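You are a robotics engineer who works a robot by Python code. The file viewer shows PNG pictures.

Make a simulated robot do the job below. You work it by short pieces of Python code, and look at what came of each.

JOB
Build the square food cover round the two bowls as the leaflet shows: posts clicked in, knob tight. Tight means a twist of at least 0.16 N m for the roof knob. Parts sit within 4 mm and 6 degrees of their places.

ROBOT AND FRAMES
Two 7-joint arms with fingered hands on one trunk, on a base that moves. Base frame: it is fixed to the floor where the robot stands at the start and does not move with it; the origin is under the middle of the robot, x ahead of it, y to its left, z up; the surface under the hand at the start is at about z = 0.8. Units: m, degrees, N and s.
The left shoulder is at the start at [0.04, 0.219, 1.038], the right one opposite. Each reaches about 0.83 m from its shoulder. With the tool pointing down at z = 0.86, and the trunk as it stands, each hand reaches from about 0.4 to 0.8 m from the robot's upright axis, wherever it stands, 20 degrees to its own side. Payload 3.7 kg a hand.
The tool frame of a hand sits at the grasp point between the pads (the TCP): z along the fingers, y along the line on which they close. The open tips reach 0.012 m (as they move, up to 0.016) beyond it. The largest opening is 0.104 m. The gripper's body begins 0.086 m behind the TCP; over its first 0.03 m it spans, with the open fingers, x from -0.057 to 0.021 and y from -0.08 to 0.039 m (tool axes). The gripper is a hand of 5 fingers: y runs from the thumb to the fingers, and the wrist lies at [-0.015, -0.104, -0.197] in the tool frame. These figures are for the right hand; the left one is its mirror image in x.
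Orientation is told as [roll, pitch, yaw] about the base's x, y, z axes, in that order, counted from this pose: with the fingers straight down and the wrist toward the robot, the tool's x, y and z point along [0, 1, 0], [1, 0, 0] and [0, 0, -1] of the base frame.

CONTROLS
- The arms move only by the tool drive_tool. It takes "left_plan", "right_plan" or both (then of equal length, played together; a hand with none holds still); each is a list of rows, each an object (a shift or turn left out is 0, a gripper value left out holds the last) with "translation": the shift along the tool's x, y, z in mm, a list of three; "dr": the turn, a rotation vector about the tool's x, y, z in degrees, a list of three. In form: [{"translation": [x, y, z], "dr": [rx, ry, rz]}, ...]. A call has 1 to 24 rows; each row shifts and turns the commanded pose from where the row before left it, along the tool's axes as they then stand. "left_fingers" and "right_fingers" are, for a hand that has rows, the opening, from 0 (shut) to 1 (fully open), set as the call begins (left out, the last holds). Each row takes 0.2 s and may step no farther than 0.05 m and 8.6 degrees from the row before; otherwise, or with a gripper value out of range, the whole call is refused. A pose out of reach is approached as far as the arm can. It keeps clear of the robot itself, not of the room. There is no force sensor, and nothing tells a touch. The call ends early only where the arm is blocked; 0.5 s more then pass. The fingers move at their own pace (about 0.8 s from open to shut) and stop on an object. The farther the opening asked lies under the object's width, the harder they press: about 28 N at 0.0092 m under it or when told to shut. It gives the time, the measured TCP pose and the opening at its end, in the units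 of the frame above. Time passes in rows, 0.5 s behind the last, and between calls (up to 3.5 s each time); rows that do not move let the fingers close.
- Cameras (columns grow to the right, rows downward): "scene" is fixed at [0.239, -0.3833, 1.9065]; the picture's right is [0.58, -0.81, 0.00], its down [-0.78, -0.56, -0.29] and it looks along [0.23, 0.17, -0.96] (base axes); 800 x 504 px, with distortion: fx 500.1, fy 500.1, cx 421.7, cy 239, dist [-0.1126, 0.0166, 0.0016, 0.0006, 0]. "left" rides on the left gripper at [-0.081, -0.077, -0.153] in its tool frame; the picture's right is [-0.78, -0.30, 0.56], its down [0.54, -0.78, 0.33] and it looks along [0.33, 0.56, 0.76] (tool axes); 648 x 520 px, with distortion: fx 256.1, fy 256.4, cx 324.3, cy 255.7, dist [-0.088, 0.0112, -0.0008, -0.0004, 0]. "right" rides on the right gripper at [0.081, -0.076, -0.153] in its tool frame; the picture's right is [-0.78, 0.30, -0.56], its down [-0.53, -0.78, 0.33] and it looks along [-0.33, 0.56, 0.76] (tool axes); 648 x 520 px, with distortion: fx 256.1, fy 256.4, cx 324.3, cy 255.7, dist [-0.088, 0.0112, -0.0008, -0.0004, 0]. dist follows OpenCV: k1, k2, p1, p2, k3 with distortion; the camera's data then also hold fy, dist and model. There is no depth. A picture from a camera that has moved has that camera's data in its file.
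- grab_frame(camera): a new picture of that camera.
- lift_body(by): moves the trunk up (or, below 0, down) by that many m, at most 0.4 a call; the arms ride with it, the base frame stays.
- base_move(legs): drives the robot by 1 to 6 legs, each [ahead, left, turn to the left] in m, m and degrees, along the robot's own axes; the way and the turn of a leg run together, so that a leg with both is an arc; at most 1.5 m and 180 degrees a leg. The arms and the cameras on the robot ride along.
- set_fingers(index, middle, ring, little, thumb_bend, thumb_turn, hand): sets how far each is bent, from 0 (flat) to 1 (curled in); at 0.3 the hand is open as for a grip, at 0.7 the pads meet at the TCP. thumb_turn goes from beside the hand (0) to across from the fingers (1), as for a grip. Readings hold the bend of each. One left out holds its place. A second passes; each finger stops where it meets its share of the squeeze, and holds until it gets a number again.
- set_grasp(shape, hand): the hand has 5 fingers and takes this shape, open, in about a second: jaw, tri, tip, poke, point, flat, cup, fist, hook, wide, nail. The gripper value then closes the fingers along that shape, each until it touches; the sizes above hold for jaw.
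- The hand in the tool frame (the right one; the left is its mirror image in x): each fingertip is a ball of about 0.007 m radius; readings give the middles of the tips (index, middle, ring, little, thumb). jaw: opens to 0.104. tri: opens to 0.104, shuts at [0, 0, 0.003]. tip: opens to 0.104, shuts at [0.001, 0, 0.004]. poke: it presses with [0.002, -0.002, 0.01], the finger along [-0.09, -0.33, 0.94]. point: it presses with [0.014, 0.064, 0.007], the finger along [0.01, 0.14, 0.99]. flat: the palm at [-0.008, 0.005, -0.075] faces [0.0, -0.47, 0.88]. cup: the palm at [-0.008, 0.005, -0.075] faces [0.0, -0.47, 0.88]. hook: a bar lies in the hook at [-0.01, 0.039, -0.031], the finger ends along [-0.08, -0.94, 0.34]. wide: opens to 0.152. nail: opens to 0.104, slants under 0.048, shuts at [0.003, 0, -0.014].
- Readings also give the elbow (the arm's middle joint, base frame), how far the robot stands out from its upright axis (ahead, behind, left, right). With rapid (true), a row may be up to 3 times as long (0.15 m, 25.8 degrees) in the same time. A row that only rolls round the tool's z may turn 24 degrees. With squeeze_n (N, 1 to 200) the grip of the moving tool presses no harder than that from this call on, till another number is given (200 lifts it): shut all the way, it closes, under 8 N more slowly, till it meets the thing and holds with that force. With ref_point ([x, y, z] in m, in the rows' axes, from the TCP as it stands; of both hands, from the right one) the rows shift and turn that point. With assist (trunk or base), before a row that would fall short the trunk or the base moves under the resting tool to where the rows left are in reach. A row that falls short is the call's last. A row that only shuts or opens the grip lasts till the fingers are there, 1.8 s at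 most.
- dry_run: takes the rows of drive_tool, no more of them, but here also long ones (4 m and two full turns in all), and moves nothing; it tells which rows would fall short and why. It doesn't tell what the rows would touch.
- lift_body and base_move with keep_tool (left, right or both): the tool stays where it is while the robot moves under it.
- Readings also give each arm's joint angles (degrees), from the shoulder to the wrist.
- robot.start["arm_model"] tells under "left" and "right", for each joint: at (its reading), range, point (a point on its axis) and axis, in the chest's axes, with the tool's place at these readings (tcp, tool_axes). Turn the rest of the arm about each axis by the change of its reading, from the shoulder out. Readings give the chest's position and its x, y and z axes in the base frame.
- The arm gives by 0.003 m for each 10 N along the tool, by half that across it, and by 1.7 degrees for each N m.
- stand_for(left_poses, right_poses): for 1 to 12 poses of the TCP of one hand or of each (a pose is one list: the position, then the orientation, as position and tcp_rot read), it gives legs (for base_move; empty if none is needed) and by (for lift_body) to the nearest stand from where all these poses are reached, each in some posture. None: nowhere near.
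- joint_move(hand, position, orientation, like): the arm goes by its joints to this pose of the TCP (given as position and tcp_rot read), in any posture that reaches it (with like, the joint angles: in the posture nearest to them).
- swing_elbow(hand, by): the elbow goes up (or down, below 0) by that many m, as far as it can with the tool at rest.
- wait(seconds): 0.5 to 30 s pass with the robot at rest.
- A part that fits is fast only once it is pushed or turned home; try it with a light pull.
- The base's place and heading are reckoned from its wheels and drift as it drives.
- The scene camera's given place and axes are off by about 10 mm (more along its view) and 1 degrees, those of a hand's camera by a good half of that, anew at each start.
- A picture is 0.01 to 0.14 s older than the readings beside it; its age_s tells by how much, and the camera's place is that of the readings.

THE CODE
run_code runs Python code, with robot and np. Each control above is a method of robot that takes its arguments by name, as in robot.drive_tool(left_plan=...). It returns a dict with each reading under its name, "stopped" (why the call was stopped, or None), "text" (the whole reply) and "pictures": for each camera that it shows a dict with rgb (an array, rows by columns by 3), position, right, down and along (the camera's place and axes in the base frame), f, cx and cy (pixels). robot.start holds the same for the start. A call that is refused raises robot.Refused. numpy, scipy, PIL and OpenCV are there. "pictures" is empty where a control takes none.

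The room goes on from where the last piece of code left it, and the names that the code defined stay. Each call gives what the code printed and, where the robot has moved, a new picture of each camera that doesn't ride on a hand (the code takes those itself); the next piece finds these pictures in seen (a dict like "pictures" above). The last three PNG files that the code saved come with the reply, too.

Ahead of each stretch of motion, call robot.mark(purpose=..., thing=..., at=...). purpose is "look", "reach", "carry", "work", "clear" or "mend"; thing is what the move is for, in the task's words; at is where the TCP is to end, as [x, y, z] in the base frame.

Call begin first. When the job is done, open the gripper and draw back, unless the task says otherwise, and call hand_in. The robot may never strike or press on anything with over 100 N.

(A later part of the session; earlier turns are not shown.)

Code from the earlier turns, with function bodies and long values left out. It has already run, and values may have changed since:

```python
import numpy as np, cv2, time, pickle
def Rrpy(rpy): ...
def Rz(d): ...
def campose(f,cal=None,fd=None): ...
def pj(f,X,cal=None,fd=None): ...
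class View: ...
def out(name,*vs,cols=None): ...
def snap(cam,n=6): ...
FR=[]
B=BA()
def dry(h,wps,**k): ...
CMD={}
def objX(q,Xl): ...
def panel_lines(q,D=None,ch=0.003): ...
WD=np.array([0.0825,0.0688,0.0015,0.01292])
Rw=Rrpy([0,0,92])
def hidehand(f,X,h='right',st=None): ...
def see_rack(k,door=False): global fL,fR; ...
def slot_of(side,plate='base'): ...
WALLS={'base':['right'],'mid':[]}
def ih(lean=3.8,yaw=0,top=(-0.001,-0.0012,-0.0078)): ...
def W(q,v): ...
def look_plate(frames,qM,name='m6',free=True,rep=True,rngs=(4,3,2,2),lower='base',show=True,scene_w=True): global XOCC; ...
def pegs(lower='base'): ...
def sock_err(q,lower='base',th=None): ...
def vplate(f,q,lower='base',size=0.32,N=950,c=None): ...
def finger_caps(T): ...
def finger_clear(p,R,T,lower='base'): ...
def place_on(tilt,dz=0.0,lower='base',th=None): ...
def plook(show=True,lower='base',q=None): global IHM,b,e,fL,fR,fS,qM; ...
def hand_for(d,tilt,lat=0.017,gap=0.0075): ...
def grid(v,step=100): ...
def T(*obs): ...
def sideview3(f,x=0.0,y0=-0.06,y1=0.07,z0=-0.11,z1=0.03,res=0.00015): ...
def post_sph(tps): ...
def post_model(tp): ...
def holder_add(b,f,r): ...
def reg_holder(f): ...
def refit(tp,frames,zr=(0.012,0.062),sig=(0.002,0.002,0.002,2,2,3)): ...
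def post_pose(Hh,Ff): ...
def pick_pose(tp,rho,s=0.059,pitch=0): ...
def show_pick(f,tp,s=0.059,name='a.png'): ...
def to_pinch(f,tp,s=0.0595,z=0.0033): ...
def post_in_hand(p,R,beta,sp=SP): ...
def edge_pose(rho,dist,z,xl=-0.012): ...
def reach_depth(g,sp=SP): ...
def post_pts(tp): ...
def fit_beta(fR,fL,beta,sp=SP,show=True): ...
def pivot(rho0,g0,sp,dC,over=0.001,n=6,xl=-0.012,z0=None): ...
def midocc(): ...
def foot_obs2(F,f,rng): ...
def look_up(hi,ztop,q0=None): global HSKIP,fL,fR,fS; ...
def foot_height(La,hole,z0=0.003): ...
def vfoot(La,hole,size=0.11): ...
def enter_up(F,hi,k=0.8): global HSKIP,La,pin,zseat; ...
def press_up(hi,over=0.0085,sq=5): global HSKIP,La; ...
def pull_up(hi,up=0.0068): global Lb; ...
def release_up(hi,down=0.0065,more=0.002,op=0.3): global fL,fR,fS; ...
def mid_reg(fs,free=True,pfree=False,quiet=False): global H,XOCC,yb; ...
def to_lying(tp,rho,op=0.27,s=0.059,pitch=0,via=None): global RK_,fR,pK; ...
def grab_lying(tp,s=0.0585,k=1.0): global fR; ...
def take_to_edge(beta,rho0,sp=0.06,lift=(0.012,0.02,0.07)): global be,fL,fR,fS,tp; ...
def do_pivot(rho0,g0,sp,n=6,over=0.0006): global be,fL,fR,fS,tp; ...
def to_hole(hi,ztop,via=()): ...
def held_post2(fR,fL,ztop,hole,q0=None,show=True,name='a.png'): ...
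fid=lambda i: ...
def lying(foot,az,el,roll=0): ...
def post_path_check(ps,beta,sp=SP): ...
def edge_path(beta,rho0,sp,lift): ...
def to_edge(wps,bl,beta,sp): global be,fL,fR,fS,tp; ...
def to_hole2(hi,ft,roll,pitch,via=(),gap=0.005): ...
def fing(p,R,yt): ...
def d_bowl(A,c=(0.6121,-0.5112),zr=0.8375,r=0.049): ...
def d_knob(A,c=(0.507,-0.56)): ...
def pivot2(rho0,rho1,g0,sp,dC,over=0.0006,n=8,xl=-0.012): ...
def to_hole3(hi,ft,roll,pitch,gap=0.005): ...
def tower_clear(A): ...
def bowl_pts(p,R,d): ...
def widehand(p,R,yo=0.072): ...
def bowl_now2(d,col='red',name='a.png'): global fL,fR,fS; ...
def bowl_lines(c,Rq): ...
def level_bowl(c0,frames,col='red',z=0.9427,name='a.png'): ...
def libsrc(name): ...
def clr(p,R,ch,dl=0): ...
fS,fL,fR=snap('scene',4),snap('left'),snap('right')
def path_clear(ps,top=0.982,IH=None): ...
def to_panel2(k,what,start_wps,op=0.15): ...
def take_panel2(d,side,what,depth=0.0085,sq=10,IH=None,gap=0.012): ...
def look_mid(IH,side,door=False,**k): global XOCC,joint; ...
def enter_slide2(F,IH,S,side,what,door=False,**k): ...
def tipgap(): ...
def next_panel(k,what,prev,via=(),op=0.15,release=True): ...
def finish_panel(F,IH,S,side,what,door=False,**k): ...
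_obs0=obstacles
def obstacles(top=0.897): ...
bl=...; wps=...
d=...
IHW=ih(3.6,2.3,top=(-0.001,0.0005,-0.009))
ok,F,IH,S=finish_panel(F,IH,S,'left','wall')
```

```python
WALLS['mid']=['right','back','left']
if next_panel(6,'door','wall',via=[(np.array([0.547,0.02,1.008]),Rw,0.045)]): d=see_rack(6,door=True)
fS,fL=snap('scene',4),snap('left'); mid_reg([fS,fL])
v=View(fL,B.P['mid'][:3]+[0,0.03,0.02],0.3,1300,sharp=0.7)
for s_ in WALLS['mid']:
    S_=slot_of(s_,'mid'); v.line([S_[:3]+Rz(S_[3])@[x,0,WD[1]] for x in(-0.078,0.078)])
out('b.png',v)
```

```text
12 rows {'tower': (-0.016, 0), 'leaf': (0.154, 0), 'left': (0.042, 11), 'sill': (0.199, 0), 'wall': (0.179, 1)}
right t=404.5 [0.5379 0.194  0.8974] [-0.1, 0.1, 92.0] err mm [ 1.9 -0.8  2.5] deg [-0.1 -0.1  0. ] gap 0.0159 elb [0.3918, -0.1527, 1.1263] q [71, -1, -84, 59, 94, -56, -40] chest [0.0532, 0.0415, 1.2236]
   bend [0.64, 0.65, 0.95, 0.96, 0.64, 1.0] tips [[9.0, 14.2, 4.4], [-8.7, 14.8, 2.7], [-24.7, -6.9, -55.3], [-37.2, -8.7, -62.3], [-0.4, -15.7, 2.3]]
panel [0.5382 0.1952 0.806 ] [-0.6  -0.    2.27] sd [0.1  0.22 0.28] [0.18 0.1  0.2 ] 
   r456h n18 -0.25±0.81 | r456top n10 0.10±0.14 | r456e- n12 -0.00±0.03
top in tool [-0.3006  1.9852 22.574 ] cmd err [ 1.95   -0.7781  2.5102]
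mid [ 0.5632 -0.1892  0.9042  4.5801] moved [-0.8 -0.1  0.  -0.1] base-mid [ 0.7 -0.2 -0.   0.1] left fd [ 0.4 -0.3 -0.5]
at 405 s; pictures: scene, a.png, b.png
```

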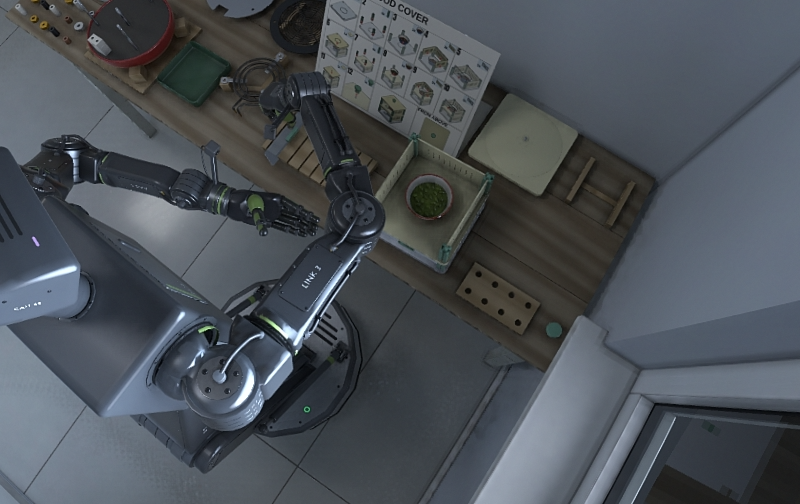

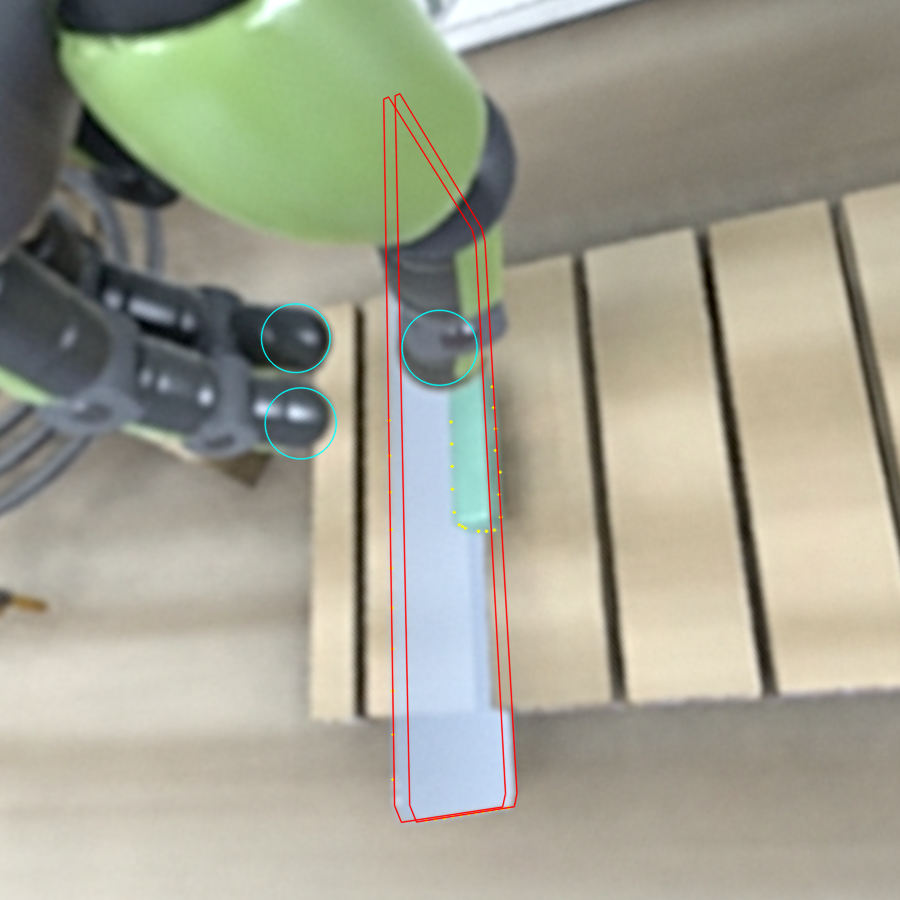

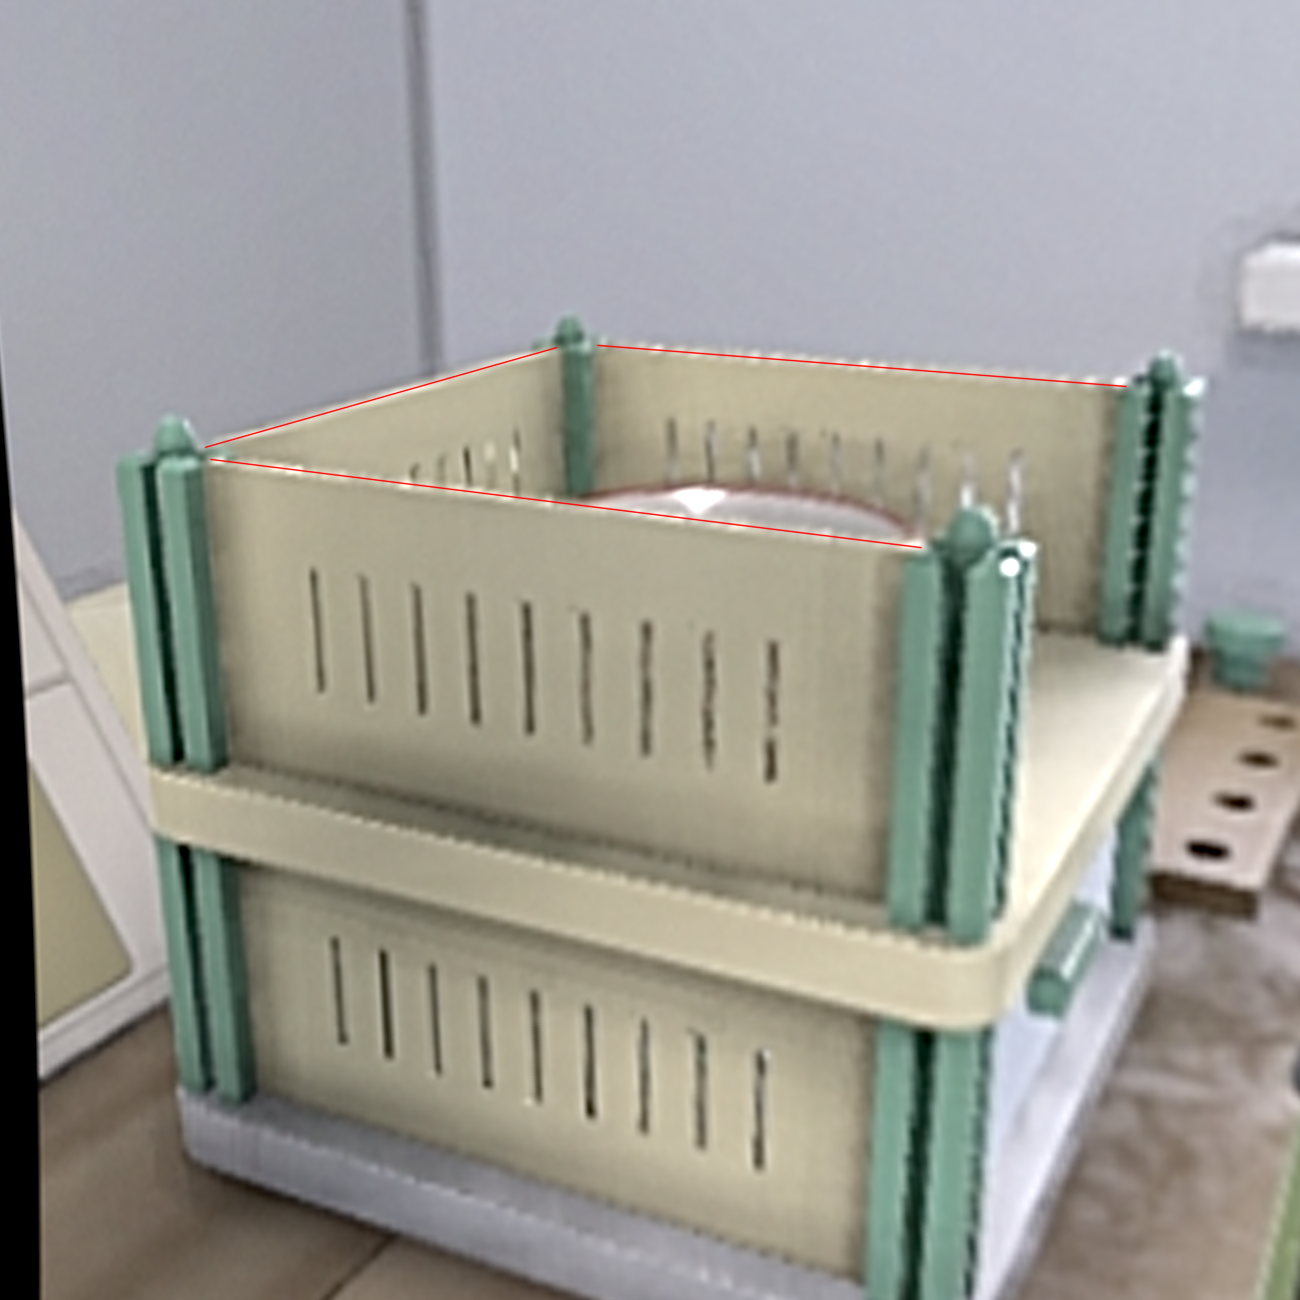

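```python
IHW=ih(3.2,2.2,top=(-0.001,0.0005,-0.009))
if take_panel2(d,'front','door'):
    F,IH,S=look_mid(IHW,'front',door=True,wide=True)
```

```text
18 rows {'tower': (0.049, 17), 'leaf': (0.158, 1), 'left': (0.042, 1), 'sill': (0.113, 17), 'wall': (0.113, 17), 'panel tower/leaf/left': [[274.0, 274.0, 273.0, 272.0, 255.0, 211.0, 167.0, 123.0, 79.0, 42.0, 18.0, 17.0, 17.0, 17.0, 17.0, 17.0, 8.0, 2.0], [154.0, 154.0, 154.0, 154.0, 155.0, 159.0, 163.0, 169.0, 176.0, 188.0, 201.0, 217.0, 233.0, 252.0, 276.0, 295.0, 298.0, 299.0], [137.0, 131.0, 120.0, 107.0, 83.0, 68.0, 64.0, 73.0, 74.0, 76.0, 76.0, 73.0, 71.0, 77.0, 89.0, 107.0, 111.0, 111.0]]}
right t=406.6 [0.5367 0.1968 0.8657] [0.0, 0.1, 91.9] err mm [ 0.6 -0.8  1.9] deg [-0.1 -0.  -0.1] gap 0.0001 elb [0.3807, -0.1433, 1.1083] q [68, -3, -84, 55, 93, -54, -44] chest [0.0531, 0.0416, 1.2236]
   bend [0.69, 0.7, 0.96, 0.97, 0.7, 1.0] tips [[8.6, 5.9, 4.5], [-9.4, 6.9, 4.1], [-24.5, -6.8, -56.5], [-37.2, -8.3, -62.6], [-0.4, -7.7, 3.1]]
right t=411.3 [ 0.4775 -0.1943  1.0467] [0.1, -3.1, 7.0] err mm [0.9 0.7 1.2] deg [0.15 0.12 0.15] gap 0.0006 elb [0.212, -0.4737, 1.218] q [86, 71, -82, 134, 58, -72, 60] chest [0.051, 0.0383, 1.2226]
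   bend [0.7, 0.7, 1.0, 1.0, 0.69, 1.0] tips [[8.2, 5.8, 3.4], [-7.5, 5.5, 3.3], [-24.8, -4.0, -65.5], [-36.7, -5.2, -69.8], [0.3, -7.3, 1.7]]
panel [ 0.4771 -0.1959  0.986 ] [  0.8    1.45 -81.58] sd [0.27 0.24 0.22] [0.18 0.14 0.12] plate moved [ 0.2  0.1  0.1 -0.1]
   l460h n15 0.03±0.50 | l460top n8 -0.04±0.21 | l460e+ n7 0.45±0.96 | l460e- n4 -0.10±0.06 | l460bot n20 -0.02±0.12 | r461h n10 -0.05±0.78 | r461top n9 -0.11±0.17 | r461e- n11 0.04±0.54 | r461bot n13 0.01±0.10
   top in tool [-3.3  1.6 -7. ] foot [-2.3 -3.7 61.6] turn in hand [ 4.4  0.9 -1.3] cmd err [0.6 1.3 2.2]
   bottom corners - groove mouths mm (along,across,up): +end [-0.01  5.78  9.74]  -end [ 0.39 -5.32 12.64] lean,tip,yaw [-1.35  0.96  3.87]
at 411 s; pictures: scene, a.png
```

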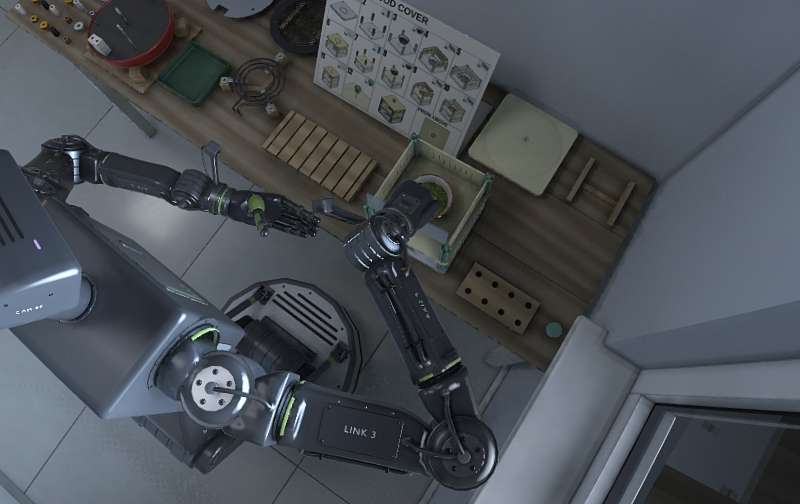

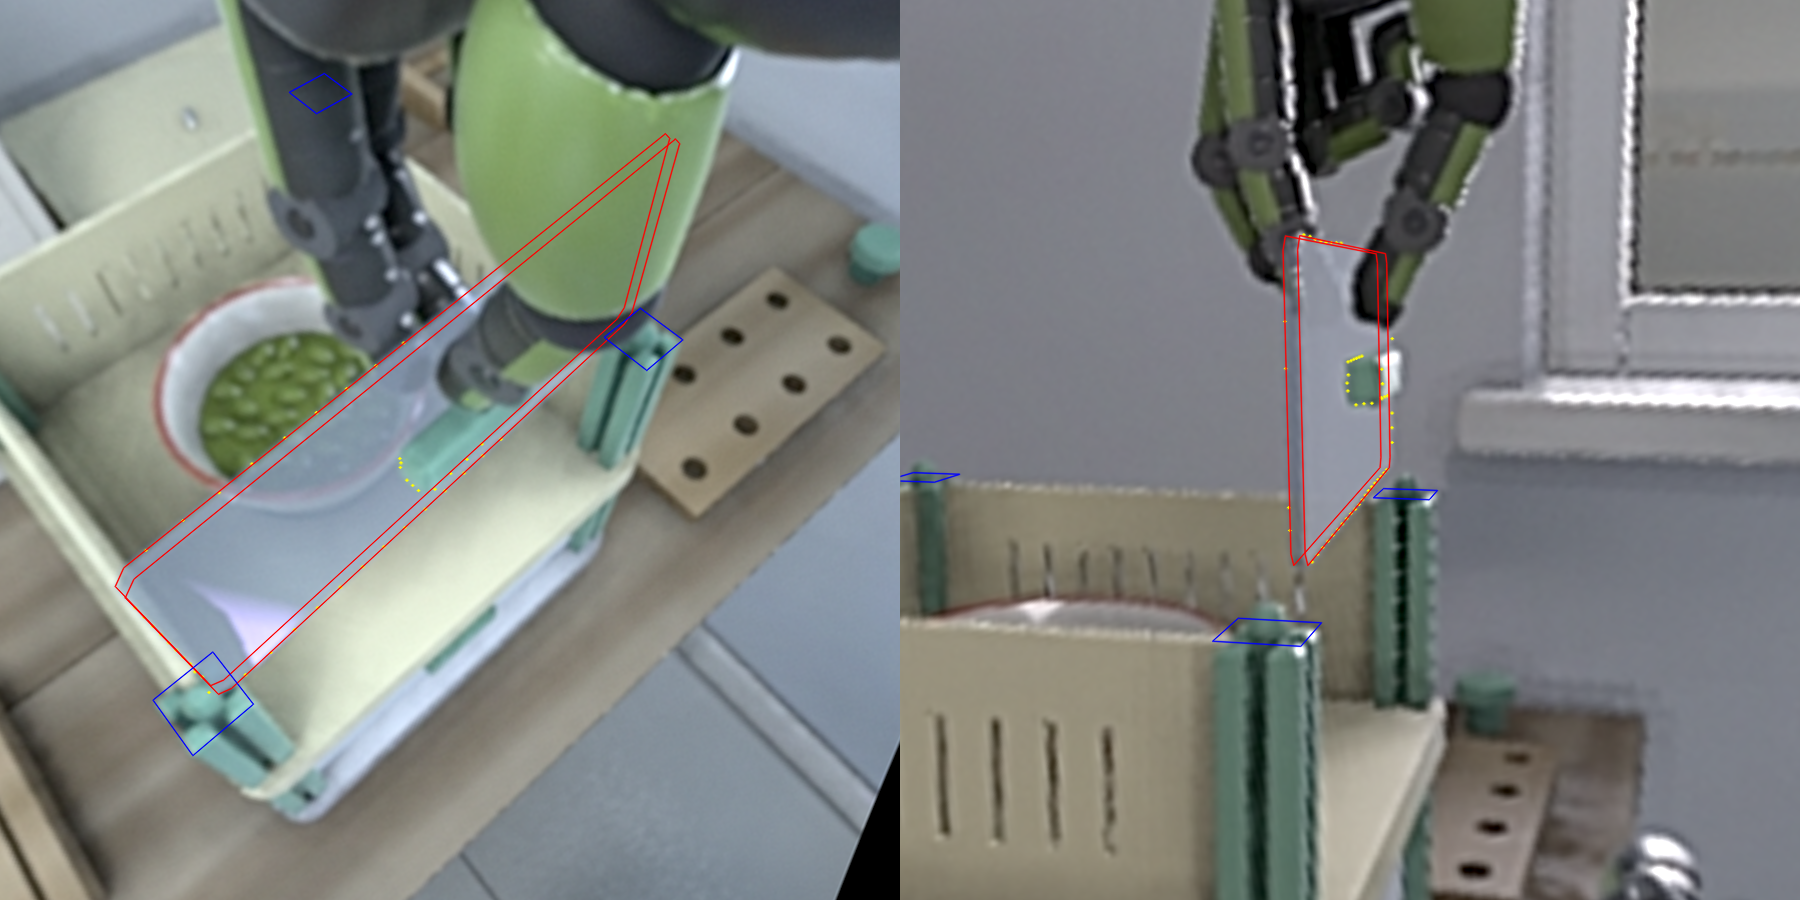

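```python
c=objX(F.q,[-0.0825,0,0.03])
out('a.png',View(fR,c,0.085,950,sharp=0.9).lines(panel_lines(F.q)),View(fR,c,0.085,950,sharp=0.9))
F2,IH2,S2=look_mid(IH,'front',door=True,new=False,edges=('top','bot'),name='b.png')
```

```text
panel [ 0.4771 -0.1959  0.986 ] [  0.75   1.4  -81.57] sd [0.3  0.32 0.29] [0.29 0.16 0.21] plate moved [ 0.  -0.   0.1  0. ]
   l460h n12 0.06±0.49 | l460top n8 -0.05±0.22 | l460bot n20 -0.05±0.11 | r461h n10 0.01±0.79 | r461top n9 -0.09±0.15 | r461bot n13 -0.00±0.11
   top in tool [-3.2  1.5 -7.1] foot [-2.3 -3.7 61.5] turn in hand [ 4.4  0.8 -1.3] cmd err [0.6 1.3 2.2]
   bottom corners - groove mouths mm (along,across,up): +end [-0.01  5.75  9.88]  -end [ 0.38 -5.39 12.6 ] lean,tip,yaw [-1.3   0.9   3.88]
at 411 s; pictures: a.png, b.png
```

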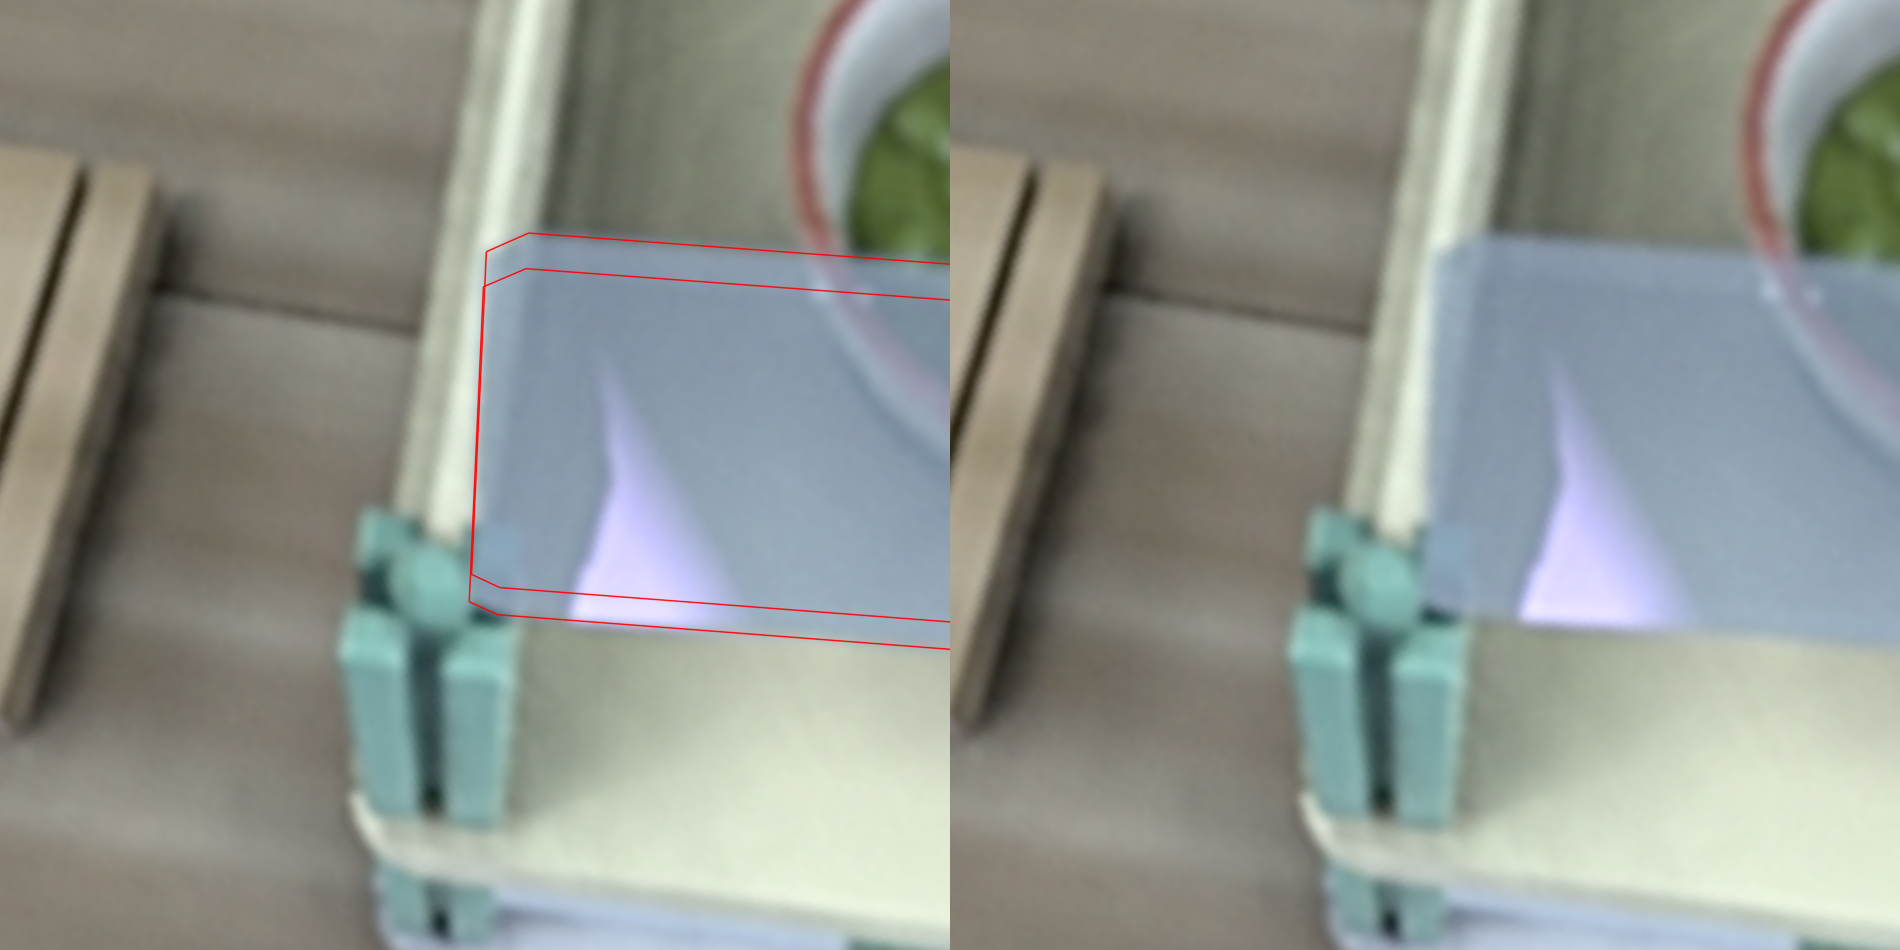

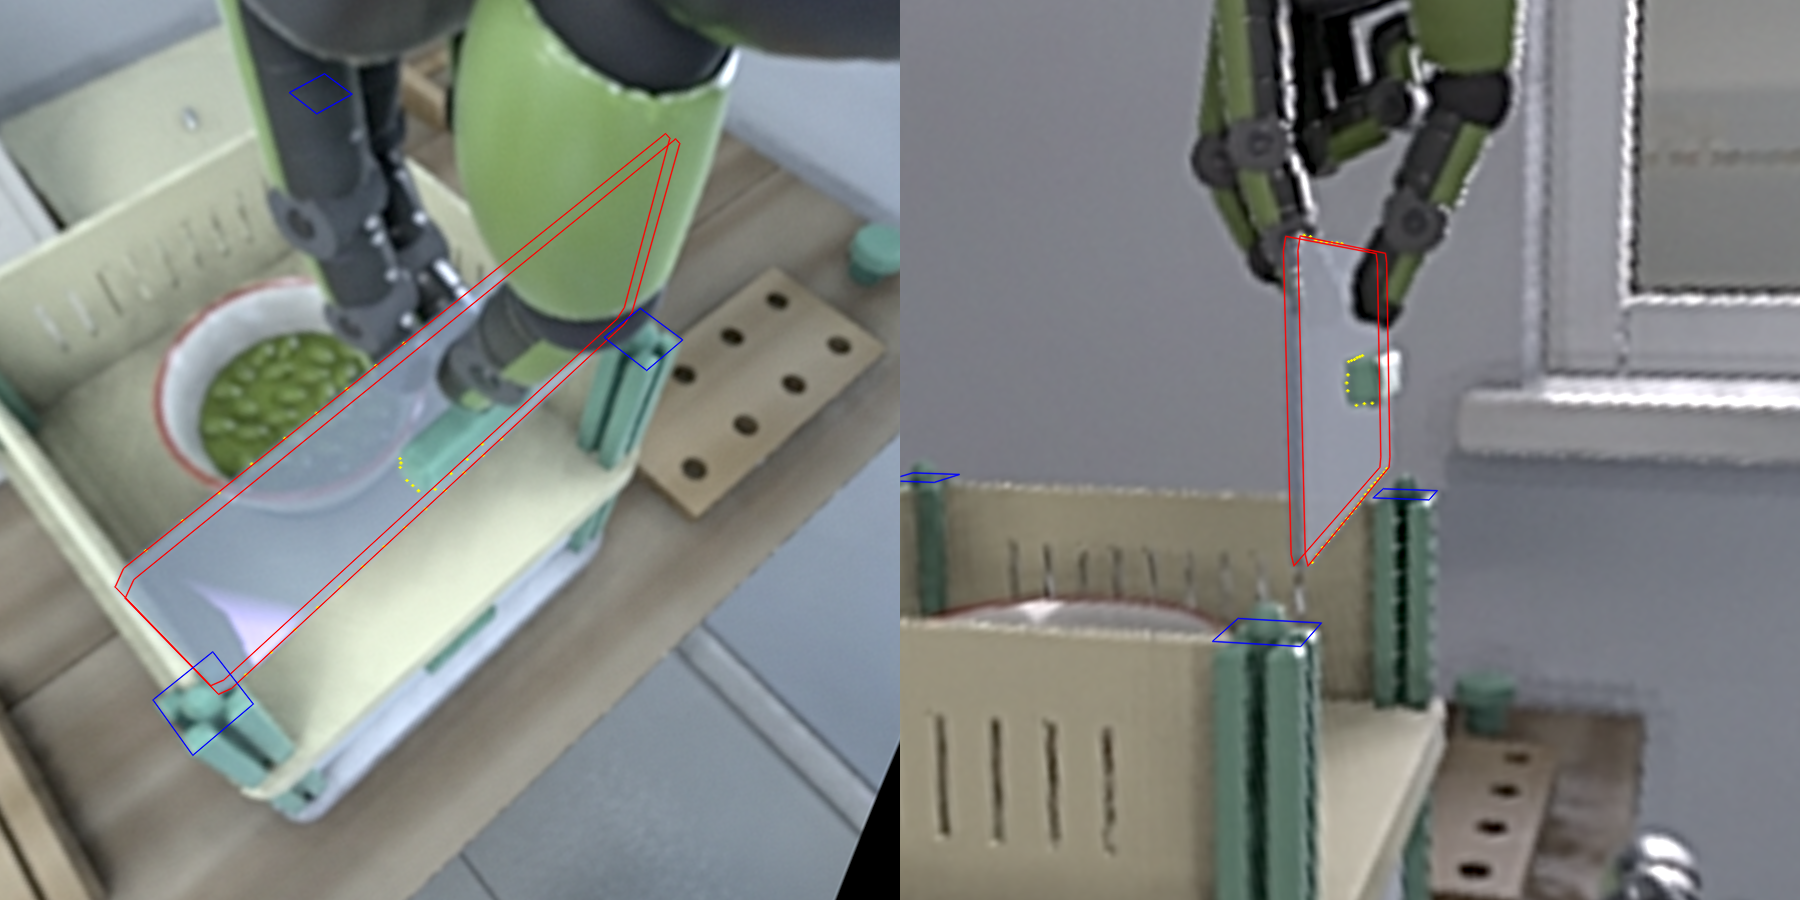

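```python
ok,F,IH,S=finish_panel(F,IH,S,'front','door',door=True)
```

```text
bottom corners - groove mouths mm (along,across,up): +end [-0.01  5.78  9.74]  -end [ 0.39 -5.32 12.64] lean,tip,yaw [-1.35  0.96  3.87]
right t=412.1 [ 0.475  -0.1929  1.0401] [-0.9, -4.5, 3.1] err mm [0.  1.  1.9] deg [0.13 0.05 0.06] gap 0.0006 elb [0.2168, -0.471, 1.2127] q [85, 70, -83, 136, 52, -75, 67] chest [0.051, 0.0384, 1.2226]
   bend [0.7, 0.7, 1.0, 1.0, 0.69, 1.0] tips [[8.2, 5.8, 3.4], [-7.5, 5.5, 3.3], [-24.8, -4.0, -65.5], [-36.7, -5.2, -69.8], [0.3, -7.3, 1.7]]
panel [ 0.4769 -0.1952  0.9807] [ -0.08  -0.11 -85.59] sd [0.26 0.24 0.22] [0.18 0.14 0.11] plate moved [ 0.1  0.   0.1 -0. ]
   l463h n11 0.02±0.49 | l463top n8 -0.14±0.56 | l463e+ n7 0.18±0.35 | l463e- n12 -0.00±0.18 | l463bot n18 0.01±0.09 | r464h n7 -0.10±0.38 | r464top n8 -0.10±0.14 | r464e- n12 -0.24±0.83 | r464bot n12 -0.01±0.10
   top in tool [-2.   3.7 -9.1] foot [-1.  -1.6 59.5] turn in hand [ 4.4  0.8 -1.3] cmd err [-1.3  0.4  1.8]
   bottom corners - groove mouths mm (along,across,up): +end [-0.44 -0.16  5.95]  -end [-0.44  0.19  5.69] lean,tip,yaw [ 0.1  -0.09 -0.12]
   bottom corners - groove mouths mm (along,across,up): +end [-0.44 -0.16  5.95]  -end [-0.44  0.19  5.69] lean,tip,yaw [ 0.1  -0.09 -0.12]
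right t=413.2 [ 0.4768 -0.1938  1.0252] [-0.9, -4.5, 3.2] err mm [1.7 0.6 0.8] deg [ 0.08 -0.02  0.07] gap 0.0006 elb [0.2202, -0.4725, 1.2106] q [83, 70, -84, 136, 50, -74, 67] chest [0.051, 0.0384, 1.2226]
panel [ 0.4773 -0.1948  0.9666] [  0.54   0.26 -85.42] sd [0.27 0.25 0.23] [0.2  0.15 0.12] plate moved [-0.1 -0.1  0.1  0. ]
   l466h n12 0.24±0.37 | l466top n8 -0.05±0.16 | l466e+ n5 0.15±0.36 | l466e- n11 -0.08±0.20 | l466bot n14 0.03±0.04 | r467h n7 0.01±0.61 | r467top n9 -0.05±0.15 | r467e- n11 -0.14±0.77 | r467bot n11 -0.11±0.13
   top in tool [ -2.7   1.8 -10.9] foot [-1.1 -3.9 57.6] turn in hand [ 4.7  1.4 -1.4] cmd err [ 1.5  1.4 -0.1]
   bottom corners - groove mouths mm (along,across,up): +end [-0.95  0.63 -9.05]  -end [-0.95  0.57 -7.45] lean,tip,yaw [-0.22  0.56  0.02]
   bottom corners - groove mouths mm (along,across,up): +end [-0.95  0.63 -9.05]  -end [-0.95  0.57 -7.45] lean,tip,yaw [-0.22  0.56  0.02]
right t=414.7 [ 0.4767 -0.1928  0.9634] [-0.9, -4.7, 3.2] err mm [1.6 1.6 2. ] deg [ 0.09 -0.22  0.07] gap 0.0002 elb [0.2187, -0.4688, 1.1906] q [77, 69, -91, 134, 37, -68, 73] chest [0.0518, 0.0393, 1.221]
   bend [0.7, 0.7, 1.0, 1.0, 0.7, 1.0] tips [[8.2, 5.8, 3.4], [-8.4, 7.1, 3.5], [-24.8, -4.0, -65.5], [-36.7, -5.2, -69.8], [0.1, -7.3, 3.2]]
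panel [ 0.4766 -0.1949  0.9033] [  0.71   0.19 -85.07] sd [0.35 0.78 0.6 ] [1.17 0.17 0.59] plate moved [-0.4  0.2  0.2 -0. ]
   l469h n9 -0.23±0.51 | l469bot n14 0.02±0.12 | r470h n10 -0.18±0.77 | r470top n9 0.02±0.13 | r470bot n11 0.00±0.10
   top in tool [-2.   0.3 -9. ] foot [-0.2 -5.6 59.5] turn in hand [ 4.9  1.6 -1.8] cmd err [2.1 0.5 1.7]
   bottom corners - groove mouths mm (along,across,up): +end [ -0.63   0.8  -72.64]  -end [ -0.62  -0.4  -70.56] lean,tip,yaw [-0.13  0.72  0.42]
at 415 s; pictures: scene, b.png, a.png
```

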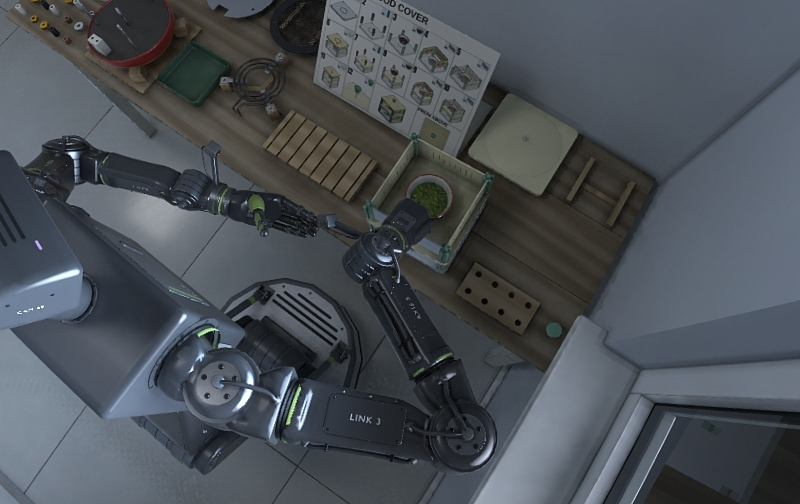

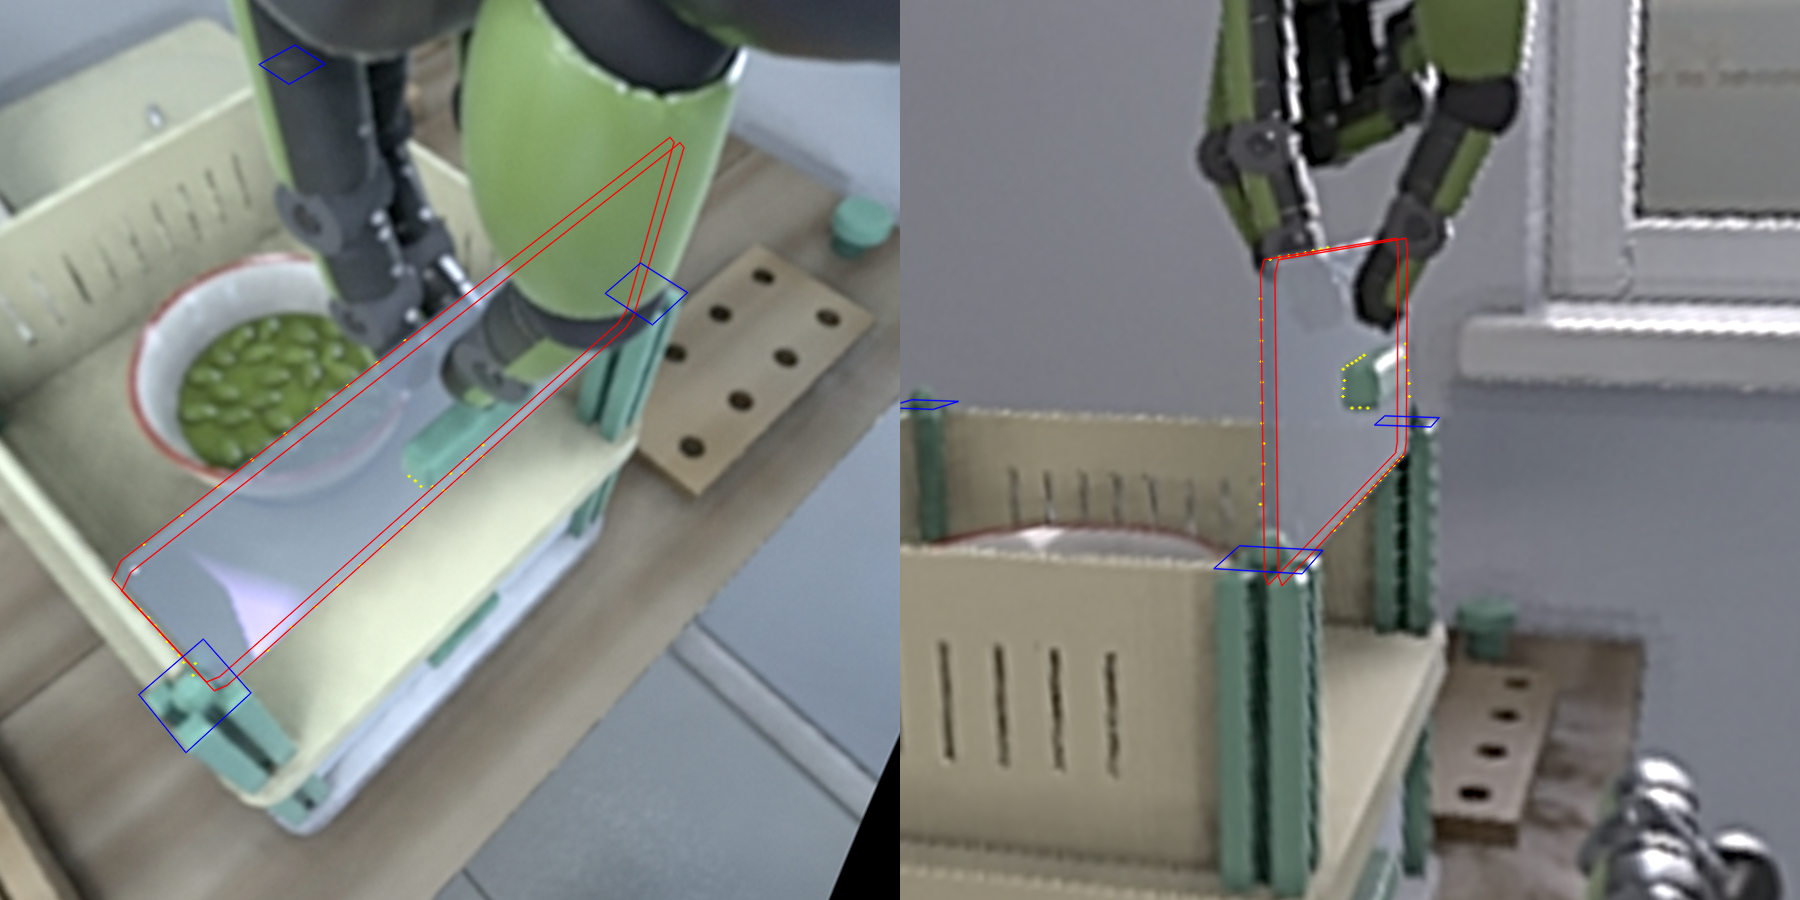

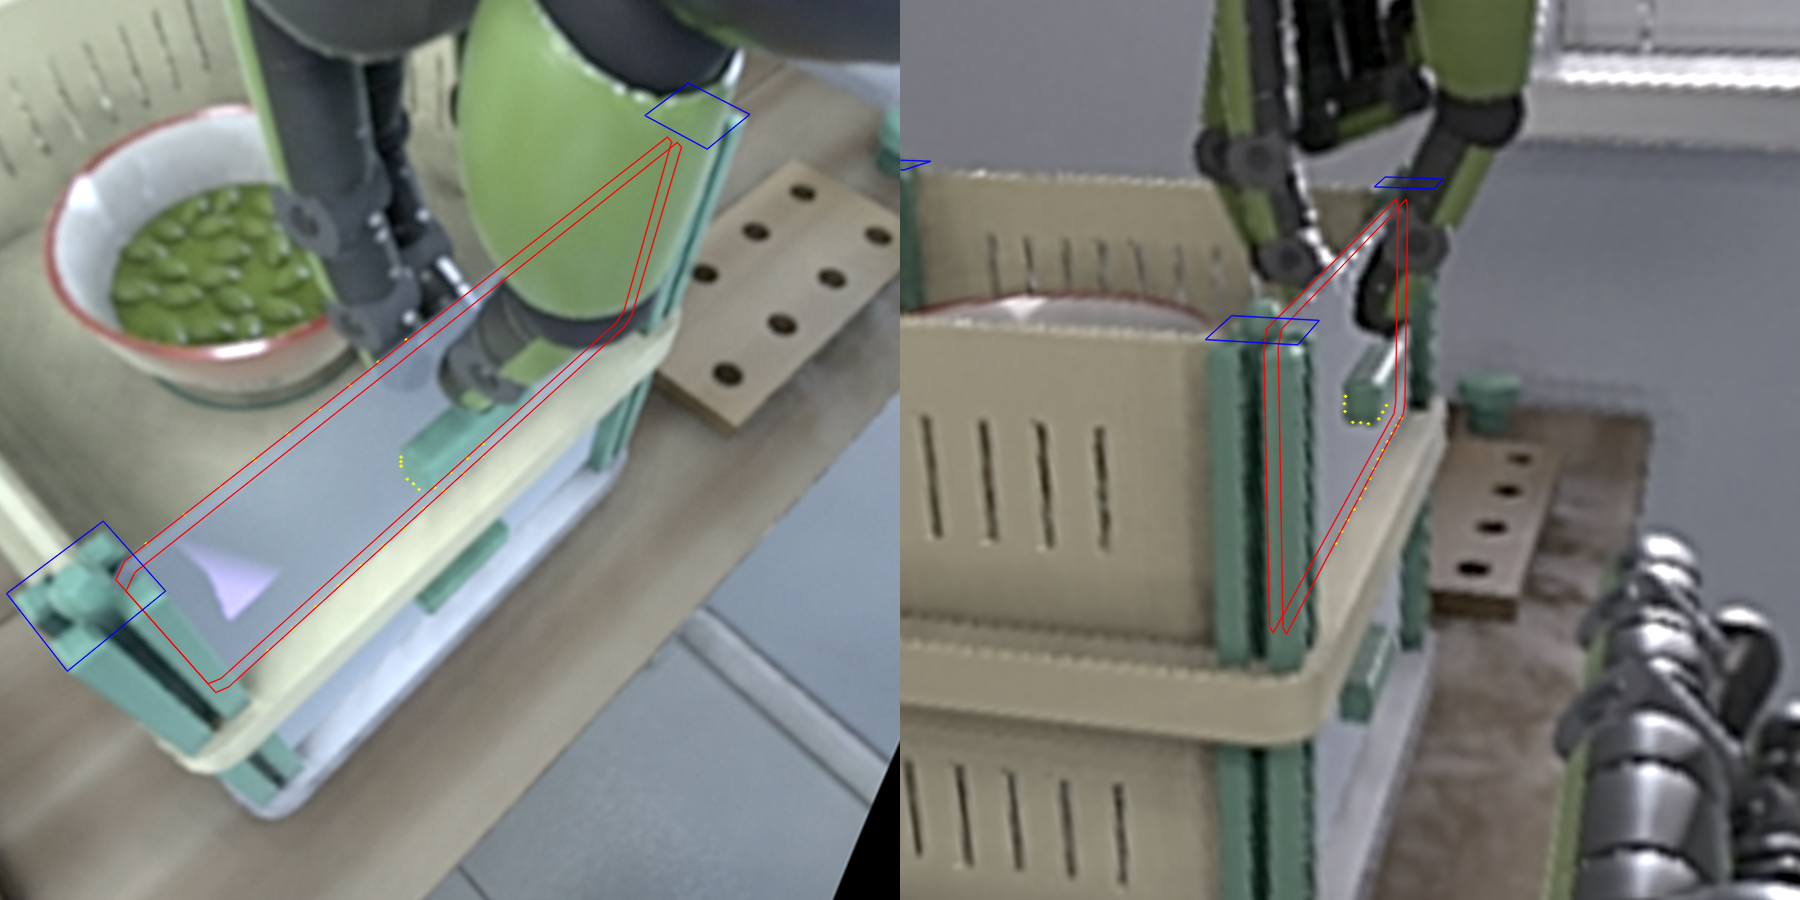

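```python
WALLS['mid']=['right','back','left','front']
c=np.array([0.843,-0.273,0.852]); cand=[]
for f in FR:
    if f['cam']!='scene':
        uv=pj(f,c)[0]; pos=campose(f)[0]; d_=np.linalg.norm(pos-c)
        if 15<uv[0]<633 and 15<uv[1]<505 and d_<0.45 and (c-pos)@campose(f)[1][:,2]>0 and not (f['cam']=='right' and hidehand(f,c[None])[0]):
            cand.append((f['id'],f['cam'],round(d_,3),round(np.degrees(np.arcsin((pos-c)[2]/d_))),round(np.degrees(np.arctan2(*(pos-c)[1::-1]))),'fd' in f))
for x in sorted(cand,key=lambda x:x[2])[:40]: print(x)
print(libsrc('campose')[1])
```

```text
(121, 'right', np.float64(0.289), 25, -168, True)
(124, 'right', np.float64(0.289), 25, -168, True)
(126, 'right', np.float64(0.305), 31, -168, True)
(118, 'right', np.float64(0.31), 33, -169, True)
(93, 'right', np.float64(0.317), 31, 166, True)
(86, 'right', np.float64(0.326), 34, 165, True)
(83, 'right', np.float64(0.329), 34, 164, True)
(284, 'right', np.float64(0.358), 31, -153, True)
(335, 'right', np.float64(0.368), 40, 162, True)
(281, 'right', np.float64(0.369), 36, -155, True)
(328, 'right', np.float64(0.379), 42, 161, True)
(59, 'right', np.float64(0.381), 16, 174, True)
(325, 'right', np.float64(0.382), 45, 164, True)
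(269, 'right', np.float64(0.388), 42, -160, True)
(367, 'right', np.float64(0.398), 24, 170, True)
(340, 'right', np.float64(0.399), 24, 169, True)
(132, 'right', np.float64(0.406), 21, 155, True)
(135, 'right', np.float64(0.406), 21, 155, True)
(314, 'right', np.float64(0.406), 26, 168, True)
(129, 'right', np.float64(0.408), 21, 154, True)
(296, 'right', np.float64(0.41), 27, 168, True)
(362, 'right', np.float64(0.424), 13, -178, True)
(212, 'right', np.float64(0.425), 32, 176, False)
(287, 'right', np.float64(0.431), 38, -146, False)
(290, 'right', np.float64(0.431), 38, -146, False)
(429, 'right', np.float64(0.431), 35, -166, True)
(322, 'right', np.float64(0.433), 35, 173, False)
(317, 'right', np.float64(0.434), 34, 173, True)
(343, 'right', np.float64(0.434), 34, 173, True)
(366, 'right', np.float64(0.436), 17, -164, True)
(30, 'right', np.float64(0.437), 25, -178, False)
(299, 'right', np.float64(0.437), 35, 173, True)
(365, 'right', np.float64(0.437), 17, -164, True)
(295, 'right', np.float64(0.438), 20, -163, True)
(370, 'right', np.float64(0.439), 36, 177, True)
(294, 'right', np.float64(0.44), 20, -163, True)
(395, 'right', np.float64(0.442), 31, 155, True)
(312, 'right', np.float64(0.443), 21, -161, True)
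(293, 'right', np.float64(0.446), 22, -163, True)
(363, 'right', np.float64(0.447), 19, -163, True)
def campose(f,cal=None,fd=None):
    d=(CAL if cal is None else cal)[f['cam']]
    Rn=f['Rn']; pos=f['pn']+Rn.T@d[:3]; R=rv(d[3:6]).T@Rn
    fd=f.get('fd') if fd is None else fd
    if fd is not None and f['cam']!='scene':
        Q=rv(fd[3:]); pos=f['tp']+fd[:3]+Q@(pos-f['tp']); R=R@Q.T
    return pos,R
at 415 s; pictures: none, as the robot has not moved
```

```python
cand=[]
for f in FR:
    if f['cam']!='scene':
        uv=pj(f,c)[0]; pos,Rc=campose(f); d_=np.linalg.norm(pos-c)
        if 10<uv[0]<638 and 10<uv[1]<510 and d_<0.40 and (c-pos)@Rc[2]>0 and not (f['cam']=='right' and hidehand(f,c[None])[0]):
            cand.append((f['id'],f['cam'],round(float(d_),3),round(np.degrees(np.arcsin((pos-c)[2]/d_))),round(np.degrees(np.arctan2(*(pos-c)[1::-1]))),'fd' in f))
cand=sorted(cand,key=lambda x:x[2]); print(cand[:30])
out('a.png',*[View(fid(x[0]),c,0.06,480,sharp=0.9) for x in cand[:12]],cols=4)
```

```text
[(121, 'right', 0.289, 25, -168, True), (124, 'right', 0.289, 25, -168, True), (126, 'right', 0.305, 31, -168, True), (118, 'right', 0.31, 33, -169, True), (93, 'right', 0.317, 31, 166, True), (86, 'right', 0.326, 34, 165, True), (83, 'right', 0.329, 34, 164, True), (284, 'right', 0.358, 31, -153, True), (335, 'right', 0.368, 40, 162, True), (281, 'right', 0.369, 36, -155, True), (275, 'right', 0.371, 38, -160, True), (272, 'right', 0.376, 39, -160, True), (328, 'right', 0.379, 42, 161, True), (59, 'right', 0.381, 16, 174, True), (325, 'right', 0.382, 45, 164, True), (269, 'right', 0.388, 42, -160, True), (367, 'right', 0.398, 24, 170, True), (340, 'right', 0.399, 24, 169, True)]
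at 415 s; pictures: a.png
```

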